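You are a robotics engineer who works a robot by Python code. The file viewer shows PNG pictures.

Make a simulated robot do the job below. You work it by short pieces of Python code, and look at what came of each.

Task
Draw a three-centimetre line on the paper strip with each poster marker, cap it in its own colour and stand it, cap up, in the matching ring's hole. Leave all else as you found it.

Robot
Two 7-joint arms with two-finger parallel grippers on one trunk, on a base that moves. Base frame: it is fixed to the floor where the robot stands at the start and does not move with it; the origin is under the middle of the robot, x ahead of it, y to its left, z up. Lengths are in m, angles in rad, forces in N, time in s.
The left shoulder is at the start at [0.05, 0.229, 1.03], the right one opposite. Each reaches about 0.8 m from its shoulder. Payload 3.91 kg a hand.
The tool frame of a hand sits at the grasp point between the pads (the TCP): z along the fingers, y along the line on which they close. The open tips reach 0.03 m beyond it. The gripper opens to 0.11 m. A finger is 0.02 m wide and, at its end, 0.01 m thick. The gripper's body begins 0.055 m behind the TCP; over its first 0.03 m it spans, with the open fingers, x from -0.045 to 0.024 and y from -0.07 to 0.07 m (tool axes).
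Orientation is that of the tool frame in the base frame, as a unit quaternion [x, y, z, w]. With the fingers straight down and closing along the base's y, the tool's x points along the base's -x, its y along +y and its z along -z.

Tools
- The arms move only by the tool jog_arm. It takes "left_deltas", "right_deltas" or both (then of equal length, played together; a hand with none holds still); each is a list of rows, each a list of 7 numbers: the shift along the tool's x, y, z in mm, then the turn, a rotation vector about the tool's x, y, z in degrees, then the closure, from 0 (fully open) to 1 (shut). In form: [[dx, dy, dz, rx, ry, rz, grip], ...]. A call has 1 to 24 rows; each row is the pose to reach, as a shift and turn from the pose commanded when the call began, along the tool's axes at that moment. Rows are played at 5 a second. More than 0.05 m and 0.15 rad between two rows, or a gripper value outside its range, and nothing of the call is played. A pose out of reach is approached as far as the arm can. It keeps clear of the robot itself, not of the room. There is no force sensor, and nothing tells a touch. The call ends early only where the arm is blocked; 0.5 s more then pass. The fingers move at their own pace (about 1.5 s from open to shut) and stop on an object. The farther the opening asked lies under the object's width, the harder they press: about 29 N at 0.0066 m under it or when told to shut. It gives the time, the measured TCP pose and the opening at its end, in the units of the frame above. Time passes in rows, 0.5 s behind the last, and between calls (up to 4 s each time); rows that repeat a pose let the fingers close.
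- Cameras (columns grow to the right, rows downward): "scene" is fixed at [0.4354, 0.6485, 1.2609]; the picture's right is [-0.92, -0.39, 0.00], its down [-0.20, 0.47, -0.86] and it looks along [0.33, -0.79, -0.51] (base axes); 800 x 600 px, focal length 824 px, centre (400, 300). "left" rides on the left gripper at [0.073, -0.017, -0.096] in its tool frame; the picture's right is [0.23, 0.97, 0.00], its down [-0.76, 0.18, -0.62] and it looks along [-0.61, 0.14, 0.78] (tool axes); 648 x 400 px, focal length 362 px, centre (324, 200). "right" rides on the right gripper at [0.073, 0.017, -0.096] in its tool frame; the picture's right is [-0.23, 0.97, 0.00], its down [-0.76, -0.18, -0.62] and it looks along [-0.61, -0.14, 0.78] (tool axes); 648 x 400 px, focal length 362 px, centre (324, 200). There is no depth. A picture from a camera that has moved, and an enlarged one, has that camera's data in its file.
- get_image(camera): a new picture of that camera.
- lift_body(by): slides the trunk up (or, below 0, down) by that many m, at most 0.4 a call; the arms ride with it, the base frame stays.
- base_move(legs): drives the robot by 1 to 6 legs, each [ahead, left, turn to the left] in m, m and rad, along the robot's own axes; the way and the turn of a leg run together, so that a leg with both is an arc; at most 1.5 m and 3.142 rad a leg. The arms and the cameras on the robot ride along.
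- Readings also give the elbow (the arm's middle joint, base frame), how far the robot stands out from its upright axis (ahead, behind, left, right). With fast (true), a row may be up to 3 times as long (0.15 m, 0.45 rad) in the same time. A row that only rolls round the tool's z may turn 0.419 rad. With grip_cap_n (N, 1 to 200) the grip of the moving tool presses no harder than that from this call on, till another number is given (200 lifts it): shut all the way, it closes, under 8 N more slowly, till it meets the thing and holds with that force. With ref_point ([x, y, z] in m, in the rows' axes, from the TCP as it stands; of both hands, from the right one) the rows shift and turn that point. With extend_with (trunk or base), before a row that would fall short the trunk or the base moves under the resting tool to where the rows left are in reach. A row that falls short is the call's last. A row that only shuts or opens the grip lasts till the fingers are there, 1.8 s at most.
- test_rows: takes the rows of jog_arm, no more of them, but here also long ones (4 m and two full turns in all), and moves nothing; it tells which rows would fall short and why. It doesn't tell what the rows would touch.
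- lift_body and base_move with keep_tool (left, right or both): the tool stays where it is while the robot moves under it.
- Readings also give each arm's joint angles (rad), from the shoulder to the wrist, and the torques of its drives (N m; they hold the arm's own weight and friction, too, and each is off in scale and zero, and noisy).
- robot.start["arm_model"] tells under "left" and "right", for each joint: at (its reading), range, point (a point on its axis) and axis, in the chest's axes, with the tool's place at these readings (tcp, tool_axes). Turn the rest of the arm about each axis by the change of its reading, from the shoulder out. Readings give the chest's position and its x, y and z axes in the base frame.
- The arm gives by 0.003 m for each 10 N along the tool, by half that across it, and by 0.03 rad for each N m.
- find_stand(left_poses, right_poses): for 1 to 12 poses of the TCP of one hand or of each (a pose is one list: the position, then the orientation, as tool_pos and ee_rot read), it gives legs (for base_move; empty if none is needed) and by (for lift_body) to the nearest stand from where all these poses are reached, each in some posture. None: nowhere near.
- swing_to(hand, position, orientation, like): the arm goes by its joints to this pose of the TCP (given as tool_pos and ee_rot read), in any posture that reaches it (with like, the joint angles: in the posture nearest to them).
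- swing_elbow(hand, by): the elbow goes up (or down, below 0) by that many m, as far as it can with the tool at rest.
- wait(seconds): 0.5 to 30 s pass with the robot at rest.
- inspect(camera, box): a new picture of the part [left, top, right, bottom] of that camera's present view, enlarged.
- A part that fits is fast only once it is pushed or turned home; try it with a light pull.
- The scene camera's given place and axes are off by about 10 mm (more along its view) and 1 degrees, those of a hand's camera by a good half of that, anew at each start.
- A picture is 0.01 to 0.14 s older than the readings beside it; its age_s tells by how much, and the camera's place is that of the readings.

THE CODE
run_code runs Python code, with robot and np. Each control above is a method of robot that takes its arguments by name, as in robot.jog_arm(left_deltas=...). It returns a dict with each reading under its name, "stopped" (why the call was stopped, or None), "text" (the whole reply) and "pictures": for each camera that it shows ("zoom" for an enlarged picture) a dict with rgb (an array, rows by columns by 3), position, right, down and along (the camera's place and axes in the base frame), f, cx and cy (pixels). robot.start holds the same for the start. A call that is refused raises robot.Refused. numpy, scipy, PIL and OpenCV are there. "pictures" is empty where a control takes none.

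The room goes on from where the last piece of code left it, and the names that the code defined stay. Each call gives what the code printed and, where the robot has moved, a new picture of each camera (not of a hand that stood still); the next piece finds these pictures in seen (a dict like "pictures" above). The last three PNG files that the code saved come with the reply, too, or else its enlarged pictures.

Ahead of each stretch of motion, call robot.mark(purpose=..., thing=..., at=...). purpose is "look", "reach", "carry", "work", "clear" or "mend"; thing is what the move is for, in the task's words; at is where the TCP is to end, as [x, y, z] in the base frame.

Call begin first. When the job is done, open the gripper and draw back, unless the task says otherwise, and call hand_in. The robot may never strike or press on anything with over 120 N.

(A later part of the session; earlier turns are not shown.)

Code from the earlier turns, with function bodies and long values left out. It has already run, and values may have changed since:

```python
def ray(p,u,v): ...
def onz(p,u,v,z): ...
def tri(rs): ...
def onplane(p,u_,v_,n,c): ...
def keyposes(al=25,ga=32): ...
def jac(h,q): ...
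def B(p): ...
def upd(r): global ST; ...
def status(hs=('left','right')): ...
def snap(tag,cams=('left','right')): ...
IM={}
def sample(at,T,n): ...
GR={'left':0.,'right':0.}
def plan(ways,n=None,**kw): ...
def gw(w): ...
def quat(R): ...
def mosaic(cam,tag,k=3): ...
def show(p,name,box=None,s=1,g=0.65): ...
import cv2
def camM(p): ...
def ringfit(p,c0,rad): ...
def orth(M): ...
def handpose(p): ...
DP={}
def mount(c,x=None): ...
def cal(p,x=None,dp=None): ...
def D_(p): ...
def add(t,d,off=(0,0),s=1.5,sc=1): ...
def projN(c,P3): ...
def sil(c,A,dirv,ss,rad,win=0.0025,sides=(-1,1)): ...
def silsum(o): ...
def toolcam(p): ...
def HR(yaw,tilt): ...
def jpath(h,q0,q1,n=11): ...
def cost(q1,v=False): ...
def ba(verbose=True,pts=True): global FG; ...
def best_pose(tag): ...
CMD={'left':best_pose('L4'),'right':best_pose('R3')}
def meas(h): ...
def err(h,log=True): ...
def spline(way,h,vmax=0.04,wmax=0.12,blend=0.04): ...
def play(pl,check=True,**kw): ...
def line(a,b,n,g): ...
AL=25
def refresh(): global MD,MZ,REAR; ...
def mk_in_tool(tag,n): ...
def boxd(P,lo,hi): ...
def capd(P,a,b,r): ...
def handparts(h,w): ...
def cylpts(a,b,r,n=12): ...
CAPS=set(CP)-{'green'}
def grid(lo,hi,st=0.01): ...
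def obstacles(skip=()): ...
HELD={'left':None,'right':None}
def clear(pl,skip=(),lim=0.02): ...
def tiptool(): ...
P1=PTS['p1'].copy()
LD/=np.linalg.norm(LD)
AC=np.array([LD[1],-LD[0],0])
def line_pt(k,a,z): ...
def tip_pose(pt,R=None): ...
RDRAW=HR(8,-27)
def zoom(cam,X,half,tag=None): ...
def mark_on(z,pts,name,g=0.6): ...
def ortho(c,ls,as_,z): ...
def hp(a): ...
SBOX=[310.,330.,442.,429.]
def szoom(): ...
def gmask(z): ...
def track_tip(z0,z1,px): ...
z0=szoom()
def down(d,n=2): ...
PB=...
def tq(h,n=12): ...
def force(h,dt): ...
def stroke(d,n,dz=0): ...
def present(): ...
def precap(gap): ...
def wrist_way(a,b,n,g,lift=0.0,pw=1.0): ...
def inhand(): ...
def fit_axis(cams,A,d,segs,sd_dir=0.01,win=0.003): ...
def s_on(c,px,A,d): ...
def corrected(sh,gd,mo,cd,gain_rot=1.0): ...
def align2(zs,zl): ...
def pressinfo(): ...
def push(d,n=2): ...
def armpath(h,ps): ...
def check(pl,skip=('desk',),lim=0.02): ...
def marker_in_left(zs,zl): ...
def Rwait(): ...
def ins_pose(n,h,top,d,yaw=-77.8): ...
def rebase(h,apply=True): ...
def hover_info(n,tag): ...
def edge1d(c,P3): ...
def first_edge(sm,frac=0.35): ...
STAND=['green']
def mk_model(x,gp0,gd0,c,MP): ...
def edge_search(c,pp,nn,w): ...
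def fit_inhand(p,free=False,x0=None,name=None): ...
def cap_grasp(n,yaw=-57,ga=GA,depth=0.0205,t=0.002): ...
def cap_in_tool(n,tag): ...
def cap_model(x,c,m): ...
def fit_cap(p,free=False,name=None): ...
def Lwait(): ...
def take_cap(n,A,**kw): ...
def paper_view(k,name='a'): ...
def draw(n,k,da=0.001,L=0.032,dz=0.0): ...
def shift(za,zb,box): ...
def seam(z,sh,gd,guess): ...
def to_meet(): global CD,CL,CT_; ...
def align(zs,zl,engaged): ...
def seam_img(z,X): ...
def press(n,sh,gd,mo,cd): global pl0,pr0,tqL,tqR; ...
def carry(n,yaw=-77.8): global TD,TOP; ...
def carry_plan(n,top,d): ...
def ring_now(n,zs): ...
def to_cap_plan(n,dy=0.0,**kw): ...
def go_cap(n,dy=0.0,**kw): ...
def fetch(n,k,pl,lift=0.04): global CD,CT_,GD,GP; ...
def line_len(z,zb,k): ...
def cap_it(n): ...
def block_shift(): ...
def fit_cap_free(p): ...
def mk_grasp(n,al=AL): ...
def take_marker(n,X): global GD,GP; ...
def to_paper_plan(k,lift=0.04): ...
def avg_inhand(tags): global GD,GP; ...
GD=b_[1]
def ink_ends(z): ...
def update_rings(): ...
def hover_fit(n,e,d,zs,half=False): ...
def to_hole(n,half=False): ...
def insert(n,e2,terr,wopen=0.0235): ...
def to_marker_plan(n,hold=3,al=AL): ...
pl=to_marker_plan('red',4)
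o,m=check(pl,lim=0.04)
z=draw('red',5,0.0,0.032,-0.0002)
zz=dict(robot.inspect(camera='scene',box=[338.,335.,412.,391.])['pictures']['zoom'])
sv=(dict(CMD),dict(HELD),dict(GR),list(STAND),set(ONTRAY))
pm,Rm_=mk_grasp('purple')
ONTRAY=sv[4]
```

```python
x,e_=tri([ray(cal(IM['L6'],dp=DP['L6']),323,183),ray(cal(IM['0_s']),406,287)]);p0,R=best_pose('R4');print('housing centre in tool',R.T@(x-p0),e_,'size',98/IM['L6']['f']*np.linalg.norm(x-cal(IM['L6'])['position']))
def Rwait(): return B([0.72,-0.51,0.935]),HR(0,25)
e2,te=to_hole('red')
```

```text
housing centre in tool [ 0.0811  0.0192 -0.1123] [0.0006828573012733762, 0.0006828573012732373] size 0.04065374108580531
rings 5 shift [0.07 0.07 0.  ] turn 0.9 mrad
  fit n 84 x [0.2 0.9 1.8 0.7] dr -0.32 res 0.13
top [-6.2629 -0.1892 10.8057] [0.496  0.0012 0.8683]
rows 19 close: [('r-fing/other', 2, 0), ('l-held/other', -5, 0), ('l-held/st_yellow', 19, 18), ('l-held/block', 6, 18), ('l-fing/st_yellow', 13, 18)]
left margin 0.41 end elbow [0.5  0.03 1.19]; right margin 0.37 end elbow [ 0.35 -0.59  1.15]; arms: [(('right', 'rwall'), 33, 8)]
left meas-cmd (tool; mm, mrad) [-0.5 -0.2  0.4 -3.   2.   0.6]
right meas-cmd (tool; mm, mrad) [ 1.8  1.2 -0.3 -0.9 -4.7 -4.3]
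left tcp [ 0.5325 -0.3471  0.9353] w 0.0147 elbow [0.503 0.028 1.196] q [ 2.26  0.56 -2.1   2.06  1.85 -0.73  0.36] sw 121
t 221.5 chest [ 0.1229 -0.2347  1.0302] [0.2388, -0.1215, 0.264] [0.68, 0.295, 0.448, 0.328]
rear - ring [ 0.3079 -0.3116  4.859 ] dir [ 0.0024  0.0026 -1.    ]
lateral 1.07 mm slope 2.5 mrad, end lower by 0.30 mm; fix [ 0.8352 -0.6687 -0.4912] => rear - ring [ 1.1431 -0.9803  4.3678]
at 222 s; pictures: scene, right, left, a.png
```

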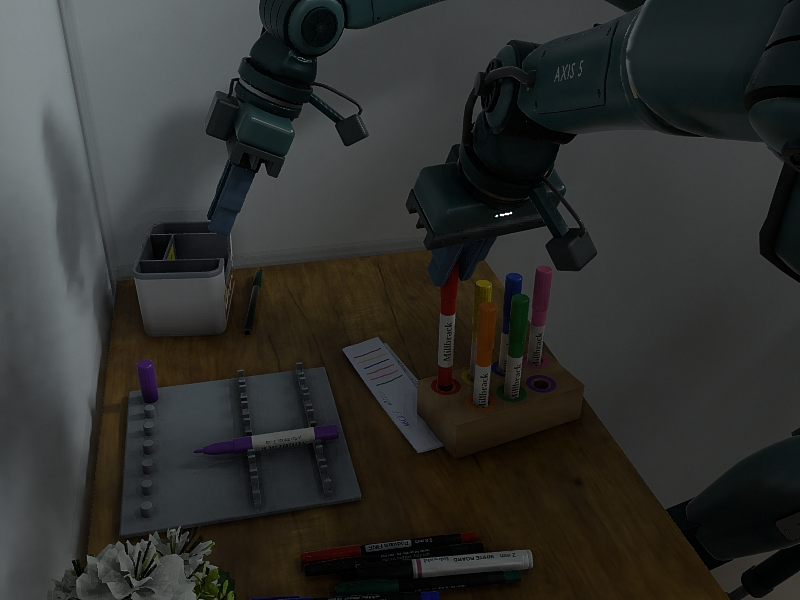

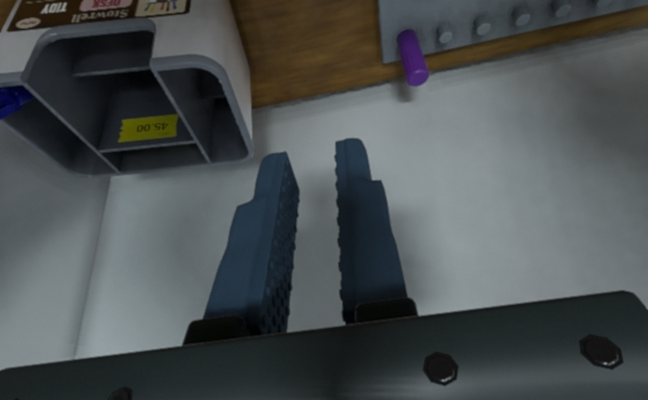

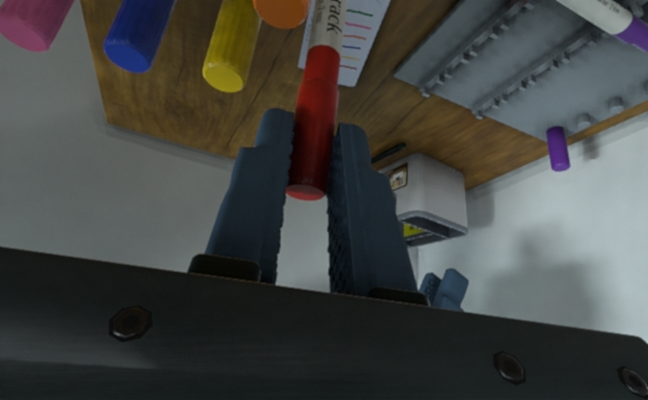

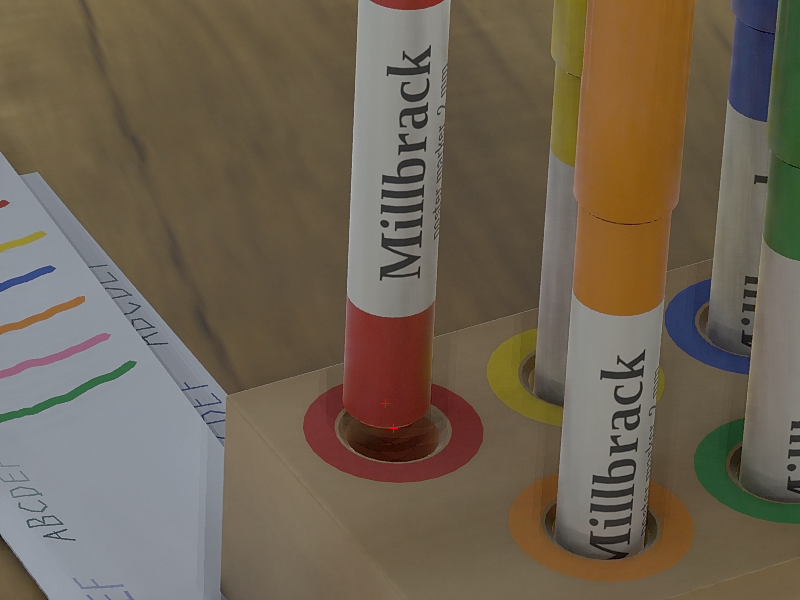

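```python
dy=insert('red',e2,te)
A,d=go_cap('purple',float(np.clip(dy,-0.001,0.001)));assert abs(A[1])<0.003
take_cap('purple',A);status(('left',))
def to_marker_plan(n,hold=3,al=AL):
    pm,Rm_=mk_grasp(n,al);pl_,Rl_=CMD['left'];pr,Rr=CMD['right'];g=gw(0.017)
    return plan({'left':[(pl_+[0,0,0.035],Rl_,1.,2.5),(pl_+B([-0.025,0.11,0.13]),Rl_,1.),(*Lwait(),1.),(Lwait()[0]+[0,0,1e-4],Lwait()[1],1.,hold*400)],
             'right':[(pr-[0,0,1e-4],Rr,g,hold*400),(pm+B([0.02,0,0.085]),Rm_,g),(pm+[0,0,0.021],Rm_,g,2.5)]})
pl=to_marker_plan('purple',4);o,m=check(pl,lim=0.04)
```

```text
rows 8 close: [('l-fing/st_yellow', 6, 7), ('l-fing/st_orange', 5, 7)]
rear - ring [ -0.4535   0.2303 -32.2522] force [ 1.6 -2.4  3.7]
released cap off centre 0.7 mm
rows 14 close: [('l-fing/st_green', 20, 0), ('l-fing/st_orange', 7, 0), ('l-fing/st_yellow', 3, 0), ('l-fing/st_red', 4, 0), ('l-fing/cap_purple', 16, 13)]
left margin 0.40 end elbow [ 0.55 -0.12  1.05]; right margin 0.37 end elbow [ 0.35 -0.59  1.15]; arms: []
left meas-cmd (tool; mm, mrad) [-1.2 -0.  -0.   0.7  1.9 -0.6]
cap top in tool [-7.4  0.3 46.3] lateral -0.21 inl 47 / 52
left meas-cmd (tool; mm, mrad) [ 1.3 -1.1  1.5  0.8  1.7 -0.9]
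width 0.0148
left tcp [ 0.8058 -0.4335  0.8005] w 0.0148 elbow [ 0.536 -0.157  1.018] q [ 1.56  0.02 -1.96  0.5   2.03 -0.87 -0.25] sw 111
t 229.1 chest [ 0.1229 -0.2347  1.0305] [0.2388, -0.1216, 0.264] [0.739, 0.295, 0.295, 0.33]
rows 19 close: [('l-fing/wall', 39, 0), ('l-body/wall', 20, 1), ('l-body/other', 35, 1), ('r-cam/st_red', 16, 18), ('r-cam/st_orange', 22, 18), ('r-fing/mk_purple', 5, 18)]
left margin 0.42 end elbow [0.45 0.13 1.2 ]; right margin 0.19 end elbow [ 0.39 -0.49  1.12]; arms: []
at 229 s; pictures: scene, left, blk.png
```

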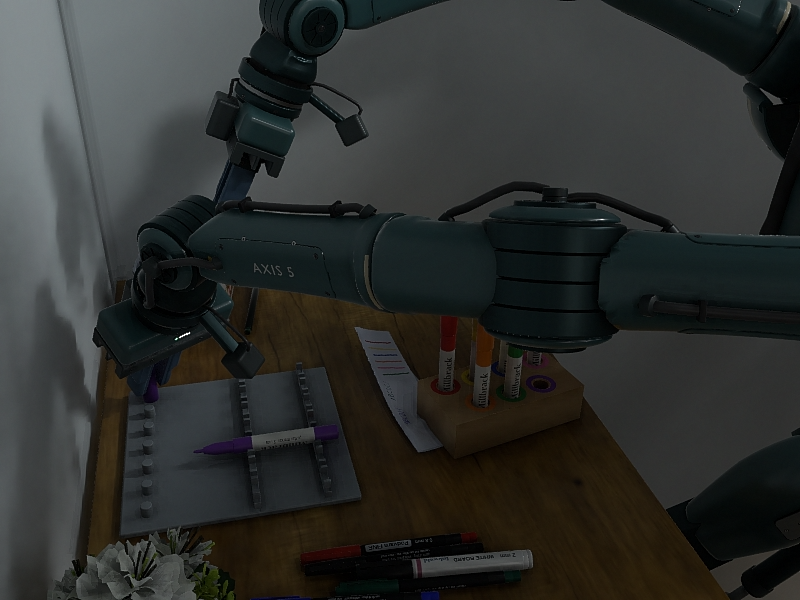

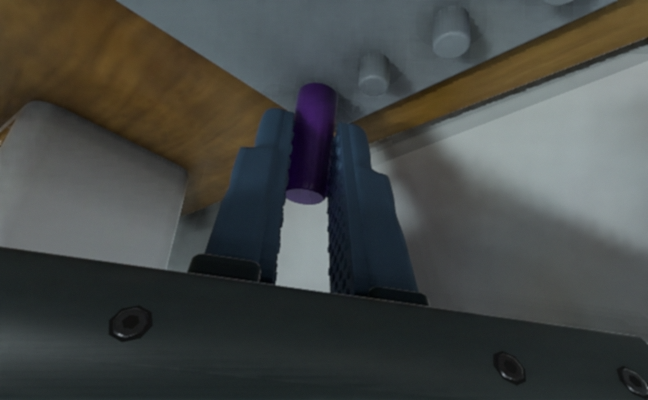

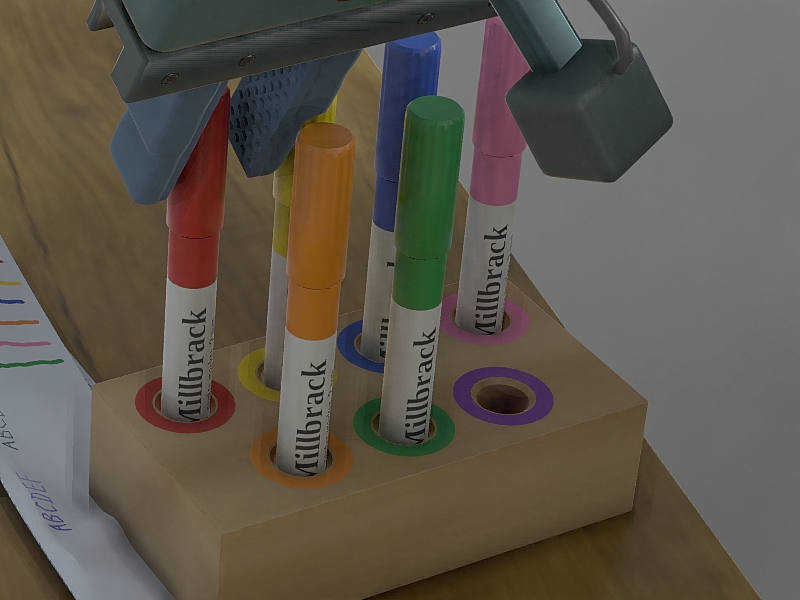

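```python
from PIL import Image
r=robot.get_image(camera='scene'); Image.fromarray(r['pictures']['scene']['rgb']).save('s.png')
r=robot.inspect(camera='scene',box=[300,290,500,490]); Image.fromarray(r['pictures']['zoom']['rgb']).save('sz.png'); SZ=r['pictures']['zoom']
r=robot.get_image(camera='right'); Image.fromarray(r['pictures']['right']['rgb']).save('r.png')
status()
```

```text
left tcp [ 0.8058 -0.4335  0.8005] w 0.0148 elbow [ 0.536 -0.157  1.018] q [ 1.56  0.02 -1.96  0.5   2.03 -0.87 -0.25] sw 111
right tcp [ 0.7181 -0.5083  0.9347] w 0.0176 elbow [ 0.349 -0.593  1.148] q [ 2.    0.14 -2.18  1.01  2.07 -0.97  0.38] sw 128
t 229.1 chest [ 0.1229 -0.2347  1.0305] [0.2388, -0.1216, 0.264] [0.739, 0.295, 0.295, 0.33]
at 229 s; pictures: s.png, sz.png, r.png
```

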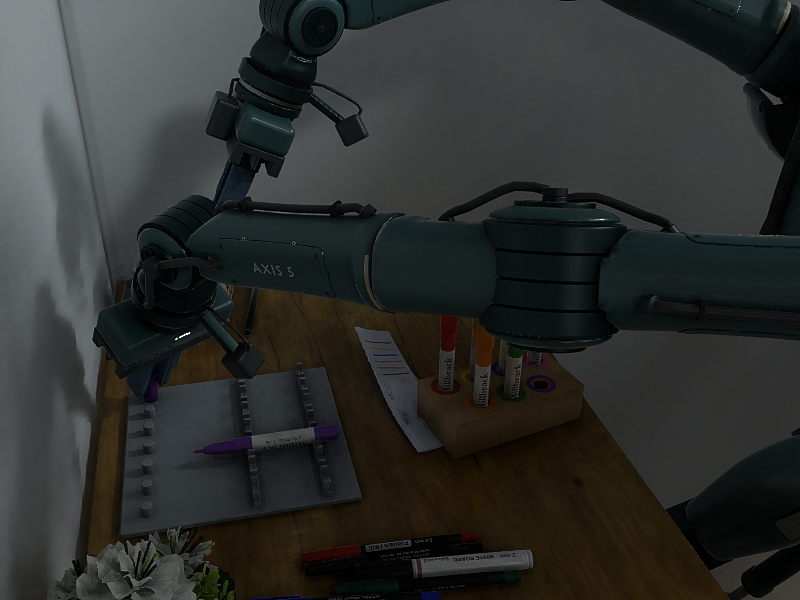

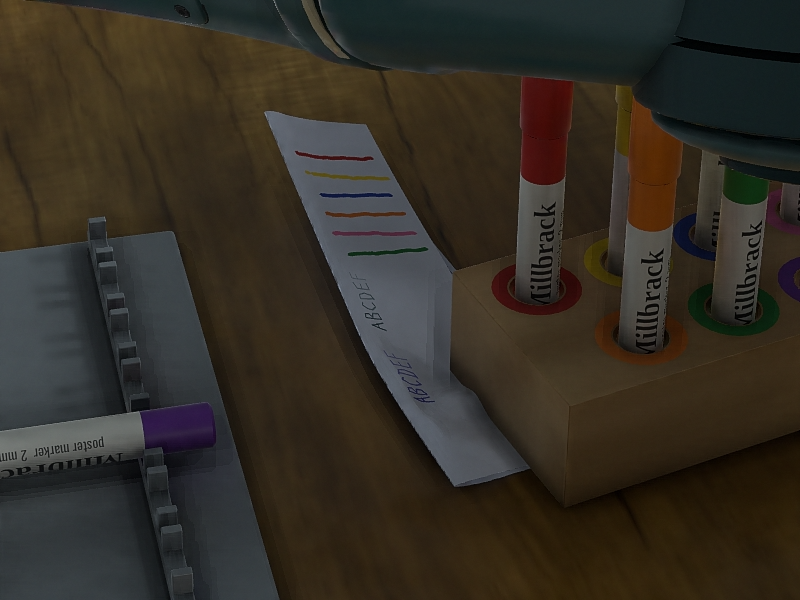

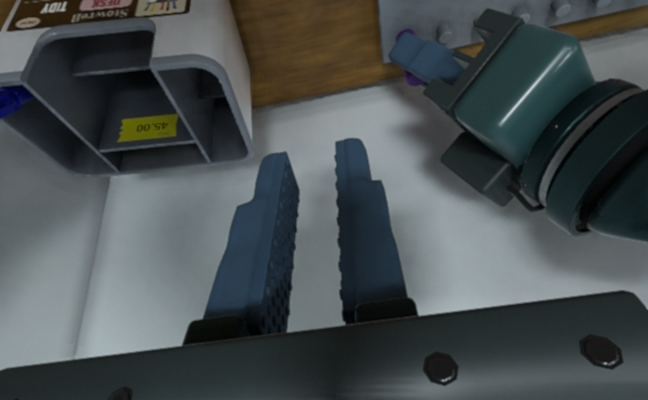

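```python
z=szoom();IM['curl']=z
def br(a,g=2.2): return np.clip(a.astype(float)*g,0,255).astype(np.uint8)
Image.fromarray(br(IM['line_red']['rgb'])).save('a.png');Image.fromarray(br(z['rgb'])).save('b.png');Image.fromarray(br(z0['rgb'])).save('c.png')
print(SBOX,z['rgb'].shape,z['f'],PB)
print(D_(P1),D_(LD),D_(AC))
```

```text
[310.0, 330.0, 442.0, 429.0] (600, 800, 3) 4995.4 {'p1': (170, 115, 230, 170), 'p2': (380, 55, 450, 100), 'text': (410, 385, 500, 460), 'blue': (495, 495, 610, 580), 'block': (640, 290, 700, 340), 'tray': (40, 200, 110, 260)}
[ 0.6141 -0.4897  0.7512] [-0.2271  0.9739  0.    ] [0.9739 0.2271 0.    ]
at 229 s; pictures: a.png, b.png, c.png
```

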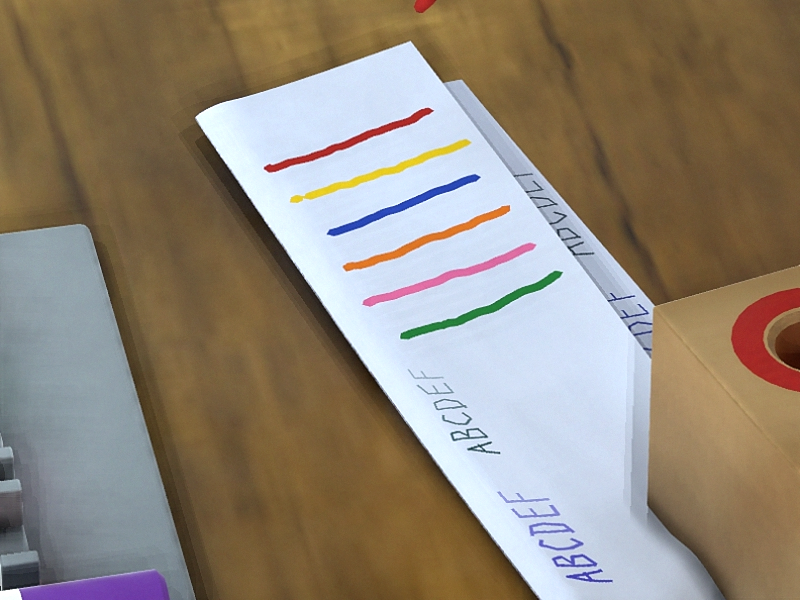

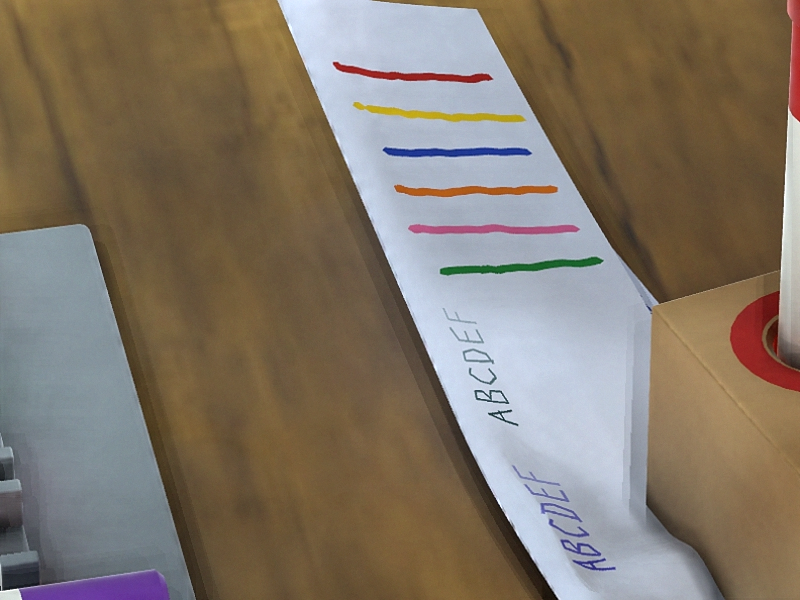

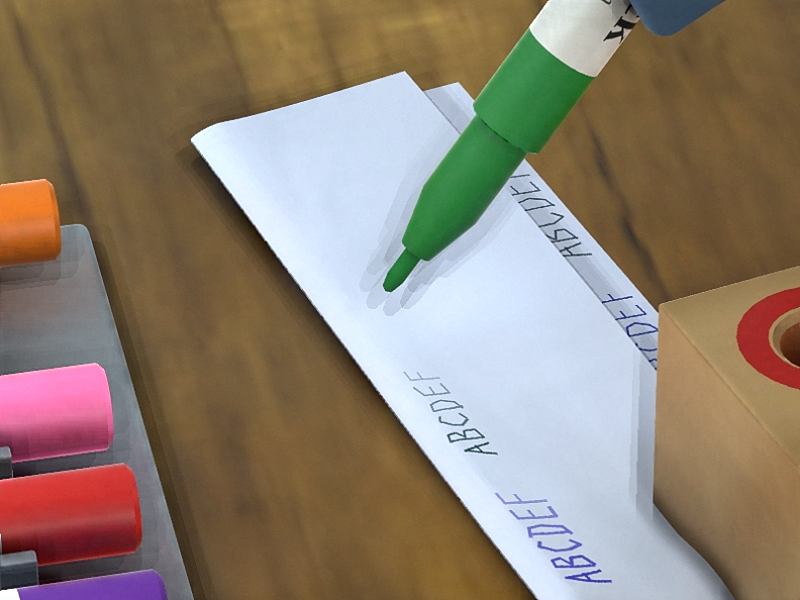

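```python
print(ONTRAY,CAPS,STAND,{h:(None if v is None else 'held') for h,v in HELD.items()})
o,m=check(pl)
print(len(pl['right']),D_(pl['right'][-1][0]),D_(pl['left'][-1][0]))
print(np.round([D_(r[0]) for r in pl['right']],3))
robot.mark(purpose='reach',thing='purple poster marker',at=list(mk_grasp('purple')[0]))
play(pl);err('left');err('right');status()
```

```text
{'purple'} set() ['green', 'pink', 'orange', 'blue', 'yellow', 'red'] {'left': 'held', 'right': None}
rows 19 close: [('r-cam/st_red', 16, 18), ('r-fing/mk_purple', 5, 18)]
left margin 0.42 end elbow [0.45 0.13 1.2 ]; right margin 0.19 end elbow [ 0.39 -0.49  1.12]; arms: []
19 [ 0.6852 -0.3377  0.8097] [ 0.6668 -0.1603  1.1373]
[[ 0.72  -0.51   0.935]
 [ 0.72  -0.51   0.935]
 [ 0.72  -0.51   0.935]
 [ 0.72  -0.51   0.935]
 [ 0.72  -0.509  0.935]
 [ 0.719 -0.502  0.932]
 [ 0.718 -0.486  0.926]
 [ 0.716 -0.461  0.918]
 [ 0.713 -0.434  0.908]
 [ 0.711 -0.407  0.898]
 [ 0.709 -0.379  0.888]
 [ 0.706 -0.357  0.878]
 [ 0.703 -0.343  0.868]
 [ 0.7   -0.338  0.857]
 [ 0.696 -0.338  0.846]
 [ 0.693 -0.338  0.835]
 [ 0.69  -0.338  0.824]
 [ 0.686 -0.338  0.813]
 [ 0.685 -0.338  0.81 ]]
left meas-cmd (tool; mm, mrad) [-0.4  0.1  0.8 -1.6  0.7  2.1]
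right meas-cmd (tool; mm, mrad) [ 1.2  0.7 -0.6 -0.8 -4.  -3.5]
left tcp [ 0.6671 -0.161   1.1369] w 0.0146 elbow [0.446 0.127 1.206] q [ 2.54  0.85 -2.04  1.54  2.12 -1.46  0.11] sw 101
right tcp [ 0.6838 -0.3364  0.8093] w 0.0176 elbow [ 0.392 -0.516  1.099] q [ 1.83 -0.13 -2.15  1.18  1.69 -0.85  0.97] sw 128
t 233.2 chest [ 0.1223 -0.2343  1.0292] [0.2388, -0.1216, 0.264] [0.589, 0.295, 0.522, 0.295]
at 233 s; pictures: scene, right, left
```

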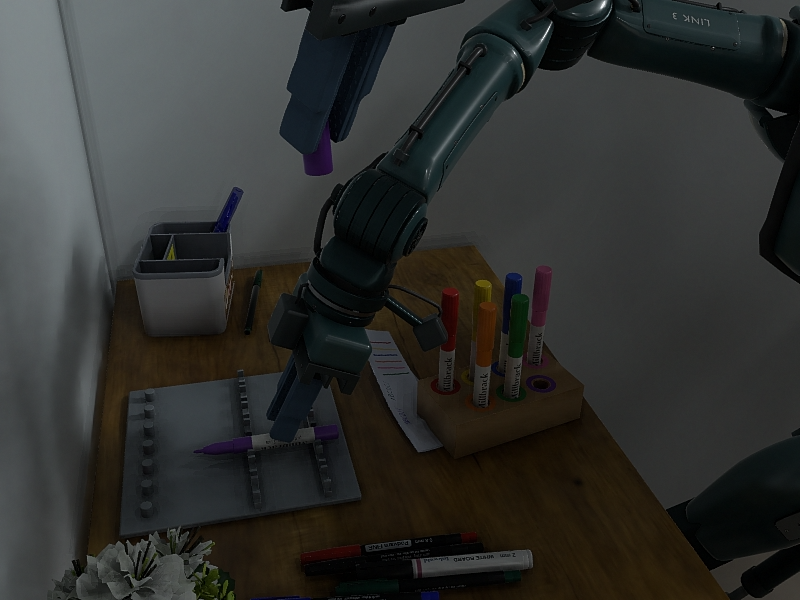

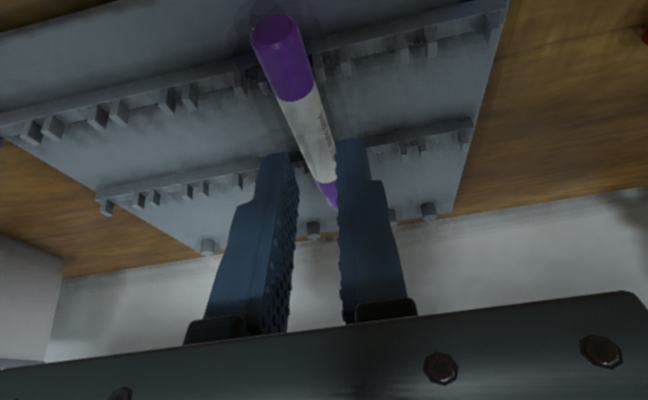

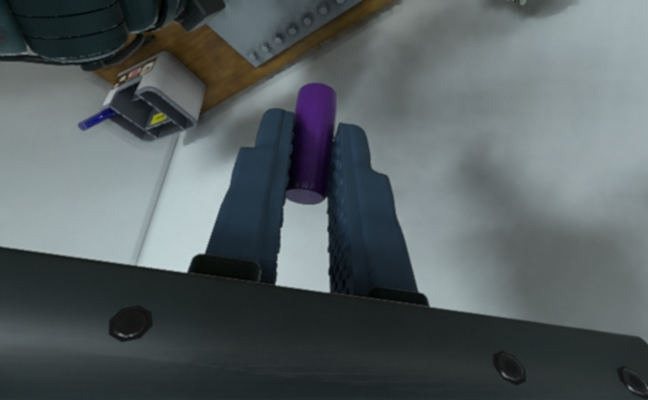

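```python
print(list(IM.keys()))
s0=robot.start['pictures']['scene']['rgb'];s1=seen['scene']['rgb']
def crop(a,b,k=5): return cv2.resize(br(a[b[1]:b[3],b[0]:b[2]],2.3),None,fx=k,fy=k,interpolation=cv2.INTER_CUBIC)
b=(330,315,470,470)
Image.fromarray(np.hstack([crop(s0,b),crop(s1,b)])).save('a.png')
zz=robot.inspect(camera='scene',box=[360,375,480,465])['pictures']['zoom'];Image.fromarray(br(zz['rgb'],2.3)).save('b.png')
```

```text
['0_l', '0_r', '0_s', 'L0', 'S1', 'R1', 'L1', 'S2', 'za', 'zb', 'zc', 'zr0', 'zs0', 'zs1', 'zw', 'zm', 'zf', 'L2', 'R2', 'L3', 'R3', 'zf2', 'L4', 'L5', 'R4', 'L6', 'R5', 'R6', 'd0s', 'd0l', 'R7', 'd1l', 'd4r', 'd5r', 'R8', 'd8l', 'c0s', 'c0l', 'c1s', 'c1l', 'c2s', 'c2l', 'c3s', 'c3l', 'c4s', 'c4l', 'c5s', 'c6s', 'c6l', 'h0s', 'h0l', 'h1s', 'h2s', 'h3s', 'cap_pink', 'g_pink', 'w_pink', 'gg_pink', 'h_pink', 'hh_pink', 'line_pink', 'd_pink', 'c0l_', 'p_pink', 'q_pink', 'cap_orange', 't_orange', 'g_orange', 'w_orange', 'gg_orange', 'h_orange', 'hh_orange', 'line_orange', 'd_orange', 'm_orange', 'ml_orange', 'p_orange', 'q_orange', 'rel_orange', 'cap_blue', 'g_blue', 'w_blue', 'gg_blue', 'h_blue', 'hh_blue', 'line_blue', 'd_blue', 'm_blue', 'ml_blue', 'p_blue', 'q_blue', 'hv_blue', 'rel_blue', 'cap_yellow', 'g_yellow', 'w_yellow', 'gg_yellow', 'h_yellow', 'hh_yellow', 'line_yellow', 'd_yellow', 'm_yellow', 'ml_yellow', 'p_yellow', 'q_yellow', 'hv_yellow', 'rel_yellow', 'cap_red', 'g_red', 'w_red', 'gg_red', 'h_red', 'hh_red', 'line_red', 'd_red', 'm_red', 'ml_red', 'p_red', 'q_red', 'hv_red', 'rel_red', 'cap_purple', 'curl']
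at 233 s; pictures: a.png, b.png
```

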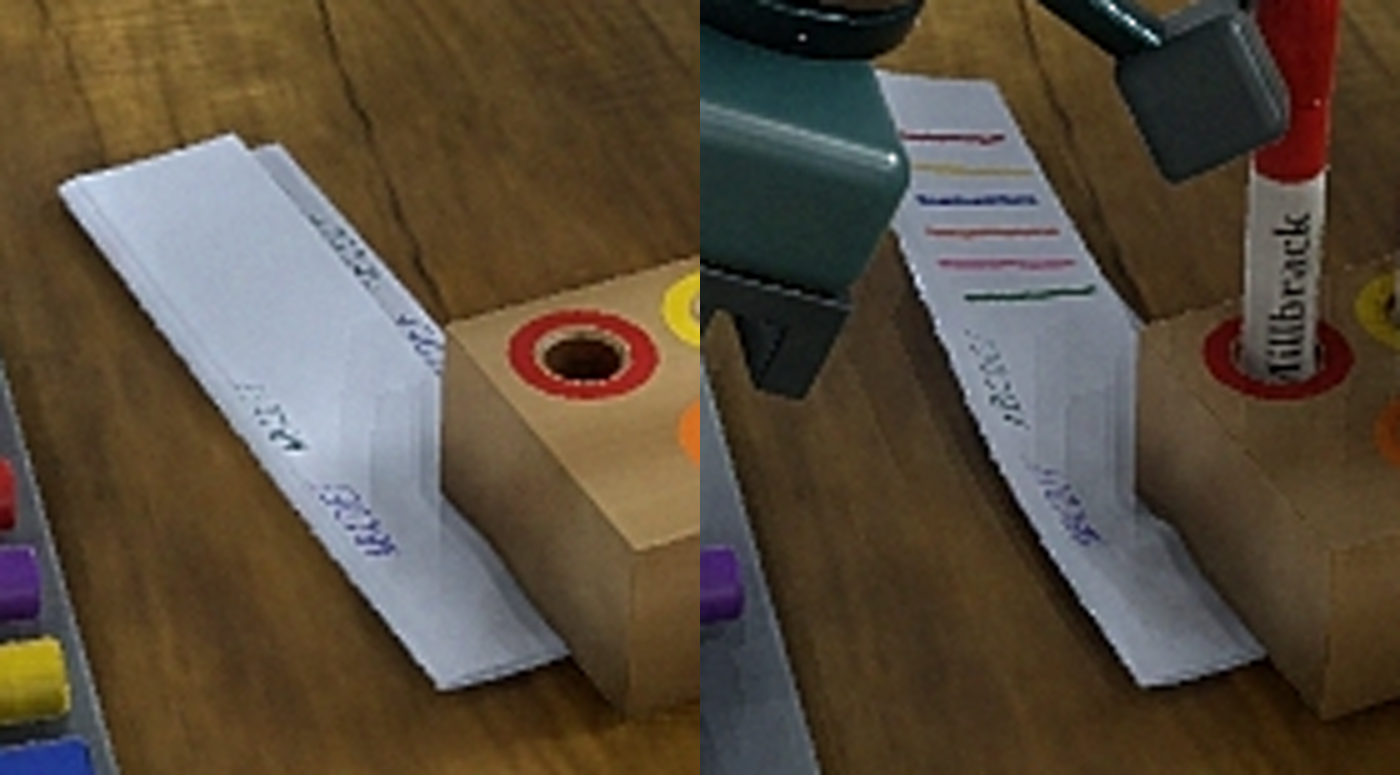

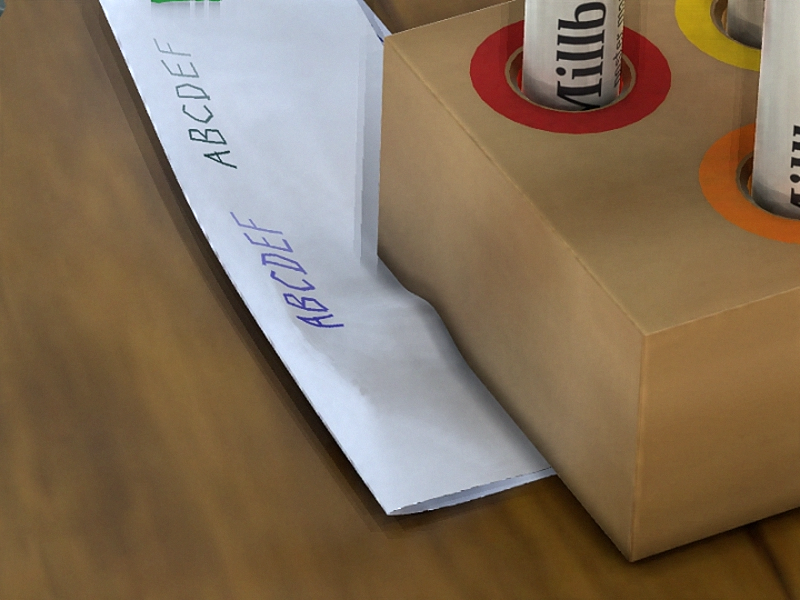

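```python
LMK={'redL':((266,169),(334,66)),'redR':((432,110),(492,77)),'yelL':((291,200),(354,105)),'yelR':((469,143),(523,119)),'bluL':((329,233),(383,151)),'bluR':((479,177),(531,152)),
'oraL':((344,268),(395,188)),'oraR':((510,208),(557,189)),'pinL':((363,303),(409,228)),'pinR':((535,245),(578,229)),'greL':((402,337),(441,271)),'greR':((562,273),(602,261)),
'corR':((410,41),(477,9)),'corL':((196,118),(268,-22)),'gA':((499,453),(512,423)),'pA':((612,581),(615,569))}
c=cal(IM['curl'])
def PC(X): return np.array([(X-P1)@LD,-(X-P1)@AC,X[2]-0.749])*1e3
for k_,(a,b) in LMK.items():
    A_=onz(c,*a,0.753 if k_[-1]!='R' else 0.755);B_=onplane(c,*b,LD,A_@LD)
    print(k_,PC(A_).round(1),PC(B_).round(1))
mosaic('right','g_purple');X,d=mk_in_tool('g_purple','purple')
CT_,CD,_=fit_cap(mosaic('left','w_purple'))
print(RDRAW@GD, D_(RDRAW@GD), tiptool())
```

```text
redL [16.4  7.8  4. ] [16.4 21.3 22.2]
redR [14.5 41.5  6. ] [14.5 53.6  9.8]
yelL [27.2  7.9  4. ] [27.2 20.3 20.6]
yelR [27.  42.9  6. ] [27.  53.7  8.1]
bluL [39.4  9.8  4. ] [39.4 20.3 18.3]
bluR [37.5 39.9  6. ] [37.5 50.1  8.4]
oraL [50.1  7.8  4. ] [50.1 17.6 17.9]
oraR [48.6 40.6  6. ] [48.6 49.8  7.4]
pinL [61.   6.5  4. ] [61.  15.2 17. ]
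pinR [60.6 39.6  6. ] [60.6 47.9  6.9]
greL [72.8  8.4  4. ] [72.8 15.7 15.5]
greR [70.2 40.1  6. ] [70.2 47.8  6.2]
corR [-8.2 47.7  6. ] [-8.2 61.4  9.3]
corL [-4.1  2.9  4. ] [-4.1 17.6 30. ]
gA [108.9   9.2   4. ] [108.9  11.5   9.4]
pA [146.5  10.9   4. ] [146.5  11.4   6.2]
lateral 0.14 mm, slope 1.2 mrad, dia 14.26, res 0.01
grip point in tool [ 7.8389  0.3658 41.6282] dir [-0.9046 -0.0022  0.4263]
cap in hand [ -1.9   -0.08  -1.42 -10.49   3.26] inl 50 / 56
[ 0.4431  0.4304 -0.7864] [ 0.6107  0.0931 -0.7864] [-0.073   0.0002  0.0567]
at 233 s; pictures: 1562_zoom.png, 1563_zoom.png, 1564_zoom.png
```

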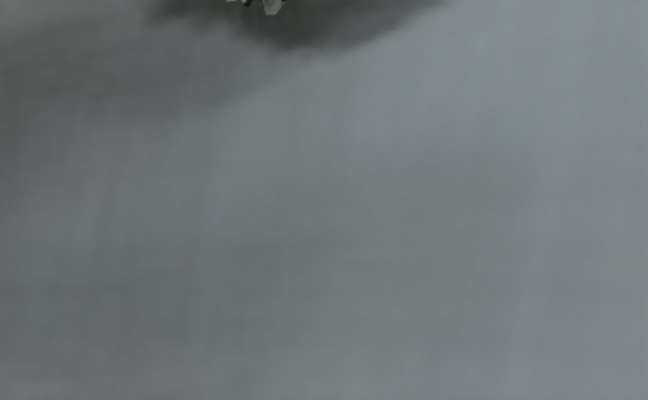

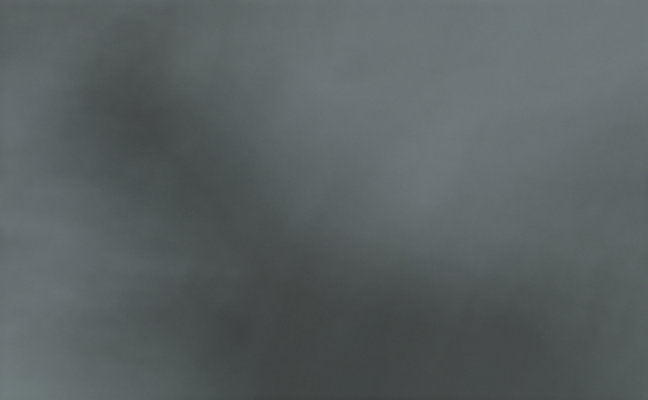

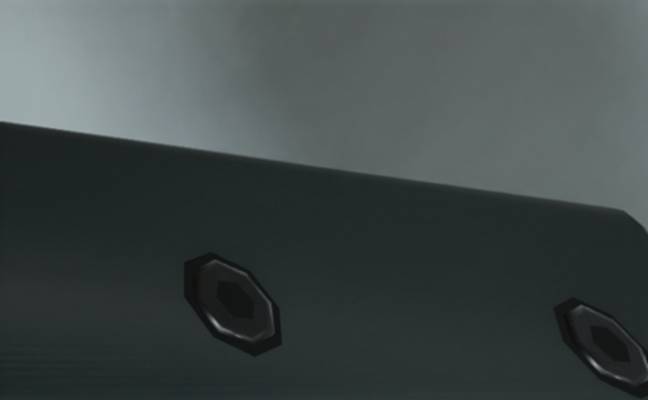

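```python
assert abs(X[1])<0.003
take_marker('purple',X)
pc,Rc=CMD['right']
def lp(l,a,z):
    p=P1+LD*l-AC*a;p[2]=z;return p
hov=tip_pose(lp(0.006,0.050,0.785))
way=[(pc+B([0.006,0,0.07]),Rc,1.,2),(pc+B([-0.012,-0.075,0.095]),HR(4,5),1.),(*tip_pose(lp(0.006,0.020,0.825)),1.),(*hov,1.,1.5)]
pl=plan({'right':way});o,m=check(pl)
print(np.round([np.r_[D_(r[0]),PC(r[0]+r[1]@tiptool())] for r in pl['right']],3))
```

```text
right meas-cmd (tool; mm, mrad) [ 1.4  1.5 -1.1 -0.1 -4.1 -3.7]
lateral -0.06 mm, slope 1.3 mrad, dia 14.39, res 0.03
grip point in tool [-1.4206 -0.7781 22.8027] dir [-0.9046 -0.0021  0.4263]
width 0.0125
in hand [-1.68 -0.24  0.48  5.8  -0.34] res px 0.21 inl 56 / 61 tip shift [-1.49 -0.27  0.9 ]
rows 15 close: [('r-cam/st_red', 16, 0)]
left margin 0.42 end elbow [0.45 0.13 1.2 ]; right margin 0.18 end elbow [ 0.35 -0.62  1.1 ]; arms: []
[[   0.686   -0.338    0.795  110.647 -191.636   24.859]
 [   0.687   -0.338    0.812  110.304 -193.109   42.506]
 [   0.689   -0.338    0.832  109.929 -194.716   61.757]
 [   0.69    -0.341    0.849  106.874 -194.305   78.11 ]
 [   0.687   -0.355    0.863   95.727 -187.552   85.732]
 [   0.682   -0.378    0.872   77.221 -174.205   85.55 ]
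 [   0.674   -0.401    0.879   58.716 -156.704   83.992]
 [   0.658   -0.421    0.886   44.696 -131.49    81.815]
 [   0.636   -0.439    0.891   34.975  -98.85    79.178]
 [   0.611   -0.455    0.897   26.251  -63.808   77.1  ]
 [   0.587   -0.472    0.902   17.51   -27.96    75.953]
 [   0.564   -0.486    0.903   10.165    5.098   72.406]
 [   0.545   -0.495    0.893    6.434   29.619   60.713]
 [   0.531   -0.499    0.876    6.      44.848   42.87 ]
 [   0.526   -0.5      0.869    6.      50.      36.   ]]
at 235 s; pictures: scene, right, 1587_zoom.png, 1588_zoom.png, 1589_zoom.png
```

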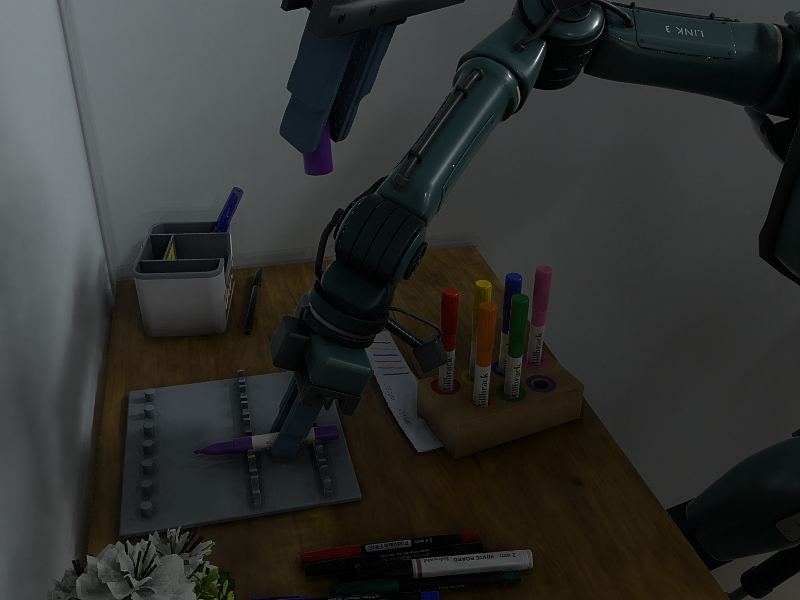

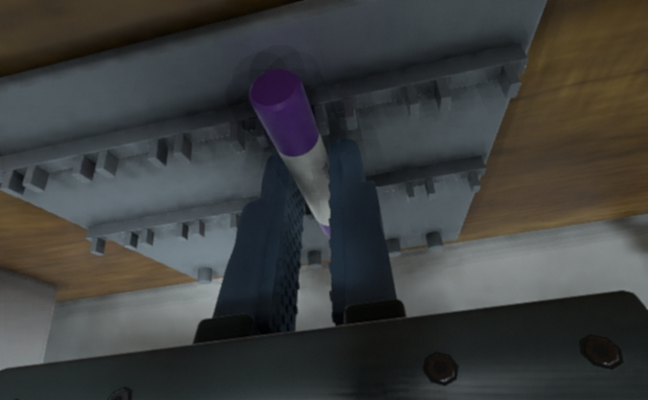

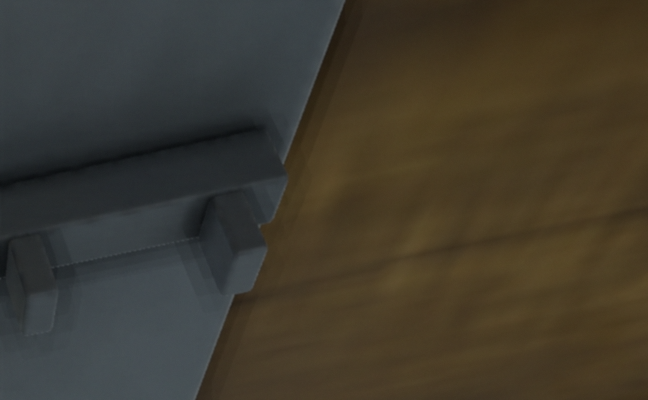

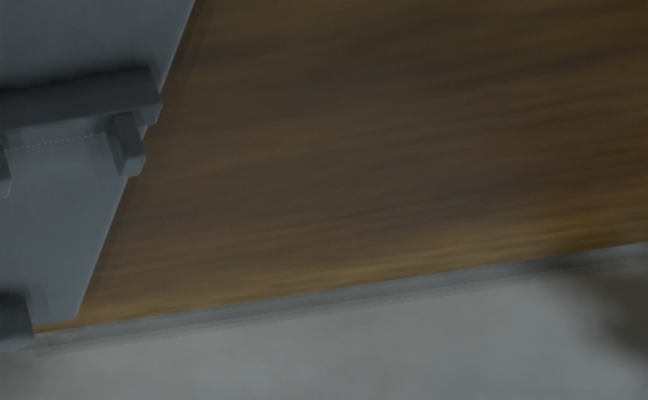

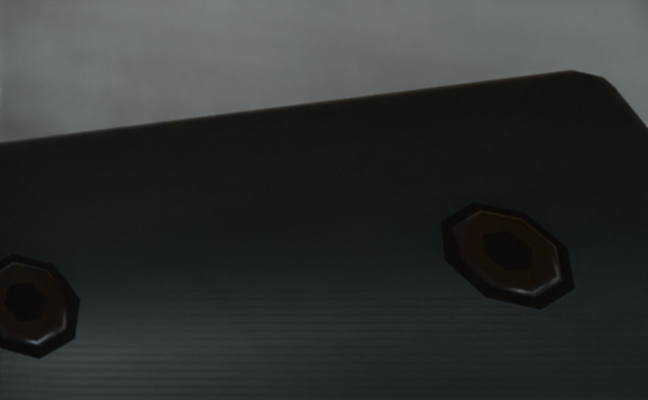

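```python
robot.mark(purpose='carry',thing='purple poster marker',at=list(pl['right'][-1][0]))
play(pl);err('right');status(('right',))
GP,GD,rr,_=fit_inhand(mosaic('right','hh_purple'));print(rr)
avg_inhand(['h_purple','hh_purple'])
SB2=[320,312,440,402]
def sz2():
    z=dict(robot.inspect(camera='scene',box=SB2)['pictures']['zoom']);z['cam']='scene';return z
p,R=meas('right');t=p+R@tiptool();print('tip',PC(t))
z=sz2();IM['pv0']=z;mark_on(z,[t],'a')
zr=zoom('right',lp(0.015,0.035,0.762),90,'pv0r');mark_on(zr,[t],'b',0.8)
Image.fromarray(robot.get_image(camera='right')['pictures']['right']['rgb']).save('c.png')
```

```text
right meas-cmd (tool; mm, mrad) [ 0.4 -0.5  0.9 -0.6  0.3 -1.2]
right tcp [ 0.5247 -0.5004  0.8679] w 0.0125 elbow [ 0.348 -0.623  1.103] q [ 1.84  0.25 -2.    1.24  2.13 -1.76  0.39] sw 116
t 238.6 chest [ 0.1224 -0.2353  1.028 ] [0.2388, -0.1216, 0.264] [0.602, 0.295, 0.521, 0.36]
in hand [-1.59 -0.14  0.24  4.57  4.03] res px 0.18 inl 58 / 61 tip shift [-1.43  0.18  0.57]
0.17884670067819172
in hand [-1.68 -0.24  0.48  5.8  -0.34] res px 0.21 inl 56 / 61 tip shift [-1.49 -0.27  0.9 ]
in hand [-1.59 -0.14  0.24  4.57  4.03] res px 0.18 inl 58 / 61 tip shift [-1.43  0.18  0.57]
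tip [ 5.9763 50.7334 35.5348]
at 239 s; pictures: scene, right, a.png, b.png, c.png
```

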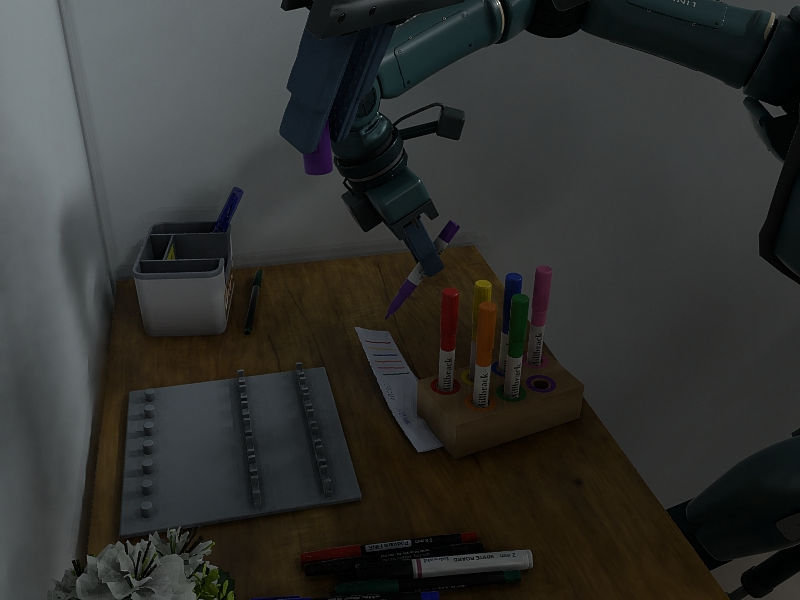

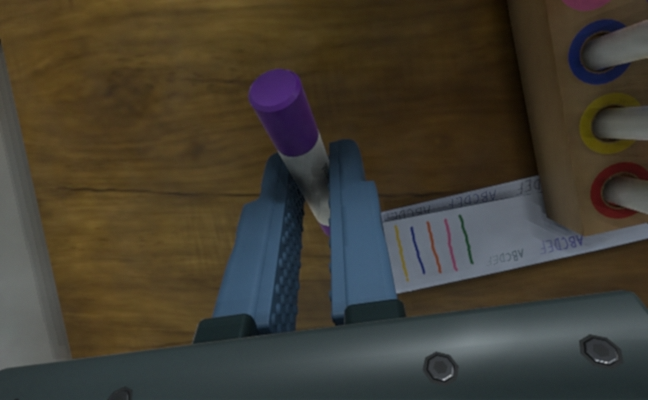

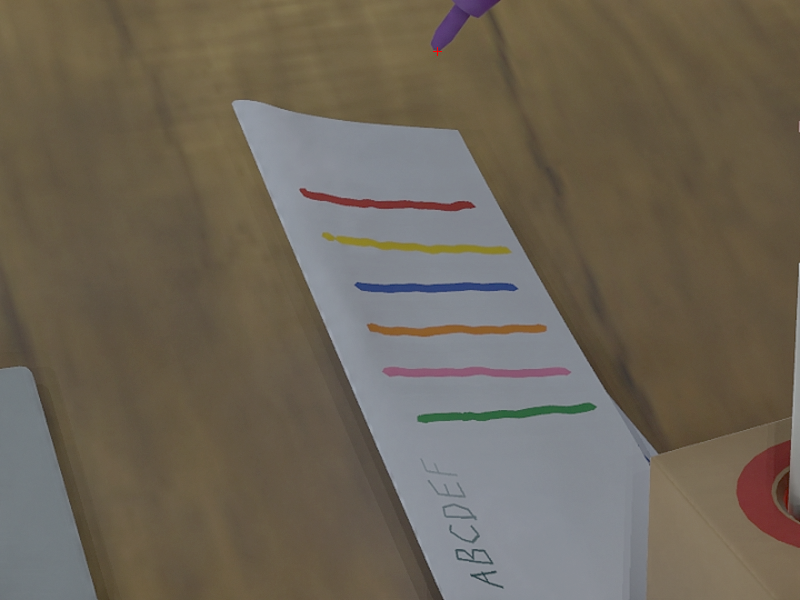

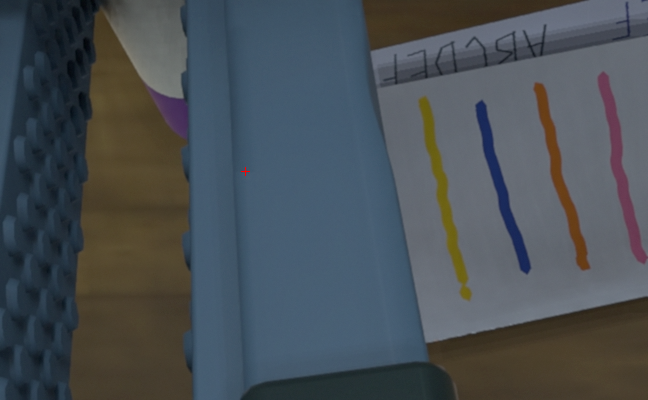

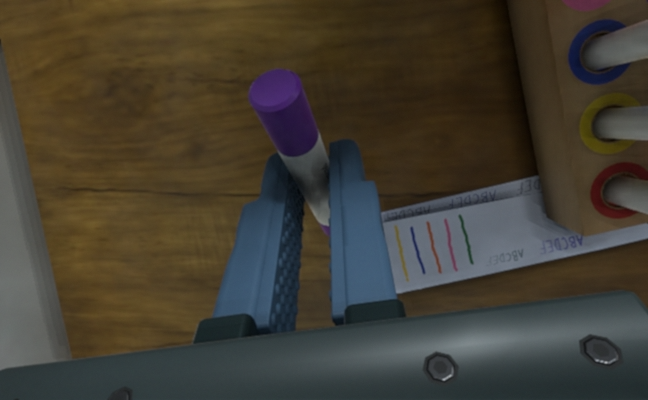

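```python
cs,cr=cal(IM['pv0']),cal(IM['pv0r'])
PAIR={'yR':((511,251),(424,98)),'yL':((322,236),(467,300)),'bR':((518,288),(481,101)),'bL':((355,285),(527,273)),'oR':((547,328),(539,83)),'oL':((368,327),(587,269)),'pR':((570,371),(603,72)),'pL':((384,371),(644,264))}
def tri2(c1,a,c2,b):
    o1,d1=ray(c1,*a);o2,d2=ray(c2,*b);s=np.linalg.lstsq(np.c_[d1,-d2],o2-o1,rcond=None)[0];A_,B_=o1+d1*s[0],o2+d2*s[1];return (A_+B_)/2,np.linalg.norm(A_-B_)
for k_,(a,b) in PAIR.items():
    X_,e=tri2(cs,a,cr,b);print(k_,PC(X_).round(1),round(e*1e3,2))
for k_,a,l in[('redR',(475,206),.0145),('redL',(301,191),.0164),('corR',(458,130),-.008),('corL',(233,103),-.004)]:
    print(k_,PC(onplane(cs,*a,LD,P1@LD+l)).round(1))
```

```text
yR [36.3 49.4 14.9] 0.18
yL [34.5 16.9 25.8] 0.02
bR [45.4 46.2 14.2] 0.09
bL [45.2 17.8 22.7] 0.17
oR [55.6 46.4 12.7] 0.04
oL [55.  15.5 21.4] 0.22
pR [66.4 45.2 11.5] 0.12
pL [64.6 13.6 19.8] 0.21
redR [14.5 53.6  9.5]
redL [16.4 21.4 22.5]
corR [-8.  61.3  9.5]
corL [-4.  18.4 28.5]
at 239 s; pictures: none, as the robot has not moved
```

```python
Pp=lambda l,a,z:(*tip_pose(lp(l*1e-3,a*1e-3,0.749+z*1e-3)),1.)
rows=[Pp(8.5,49.2,32),Pp(12,48.2,25),Pp(13.5,47.5,17),Pp(13.5,47.5,11),Pp(13.5,47.5,6.5),Pp(13.5,47.5,4)]
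o=clear({'right':rows},('desk',),0.02)
robot.mark(purpose='work',thing='line on the paper strip, purple',at=list(rows[-1][0]))
play({'right':rows});err('right')
p,R=meas('right');t=p+R@tiptool();print('tip',PC(t))
z=sz2();IM['pv1']=z;mark_on(z,[t],'a')
zr=zoom('right',lp(0.03,0.035,0.757),90,'pv1r');mark_on(zr,[t],'b',0.8)
```

```text
rows 6 close: []
right meas-cmd (tool; mm, mrad) [-0.2  1.1  1.3 -0.6 -0.8 -0.9]
tip [14.766  47.7396  2.8021]
at 240 s; pictures: scene, right, a.png, b.png
```

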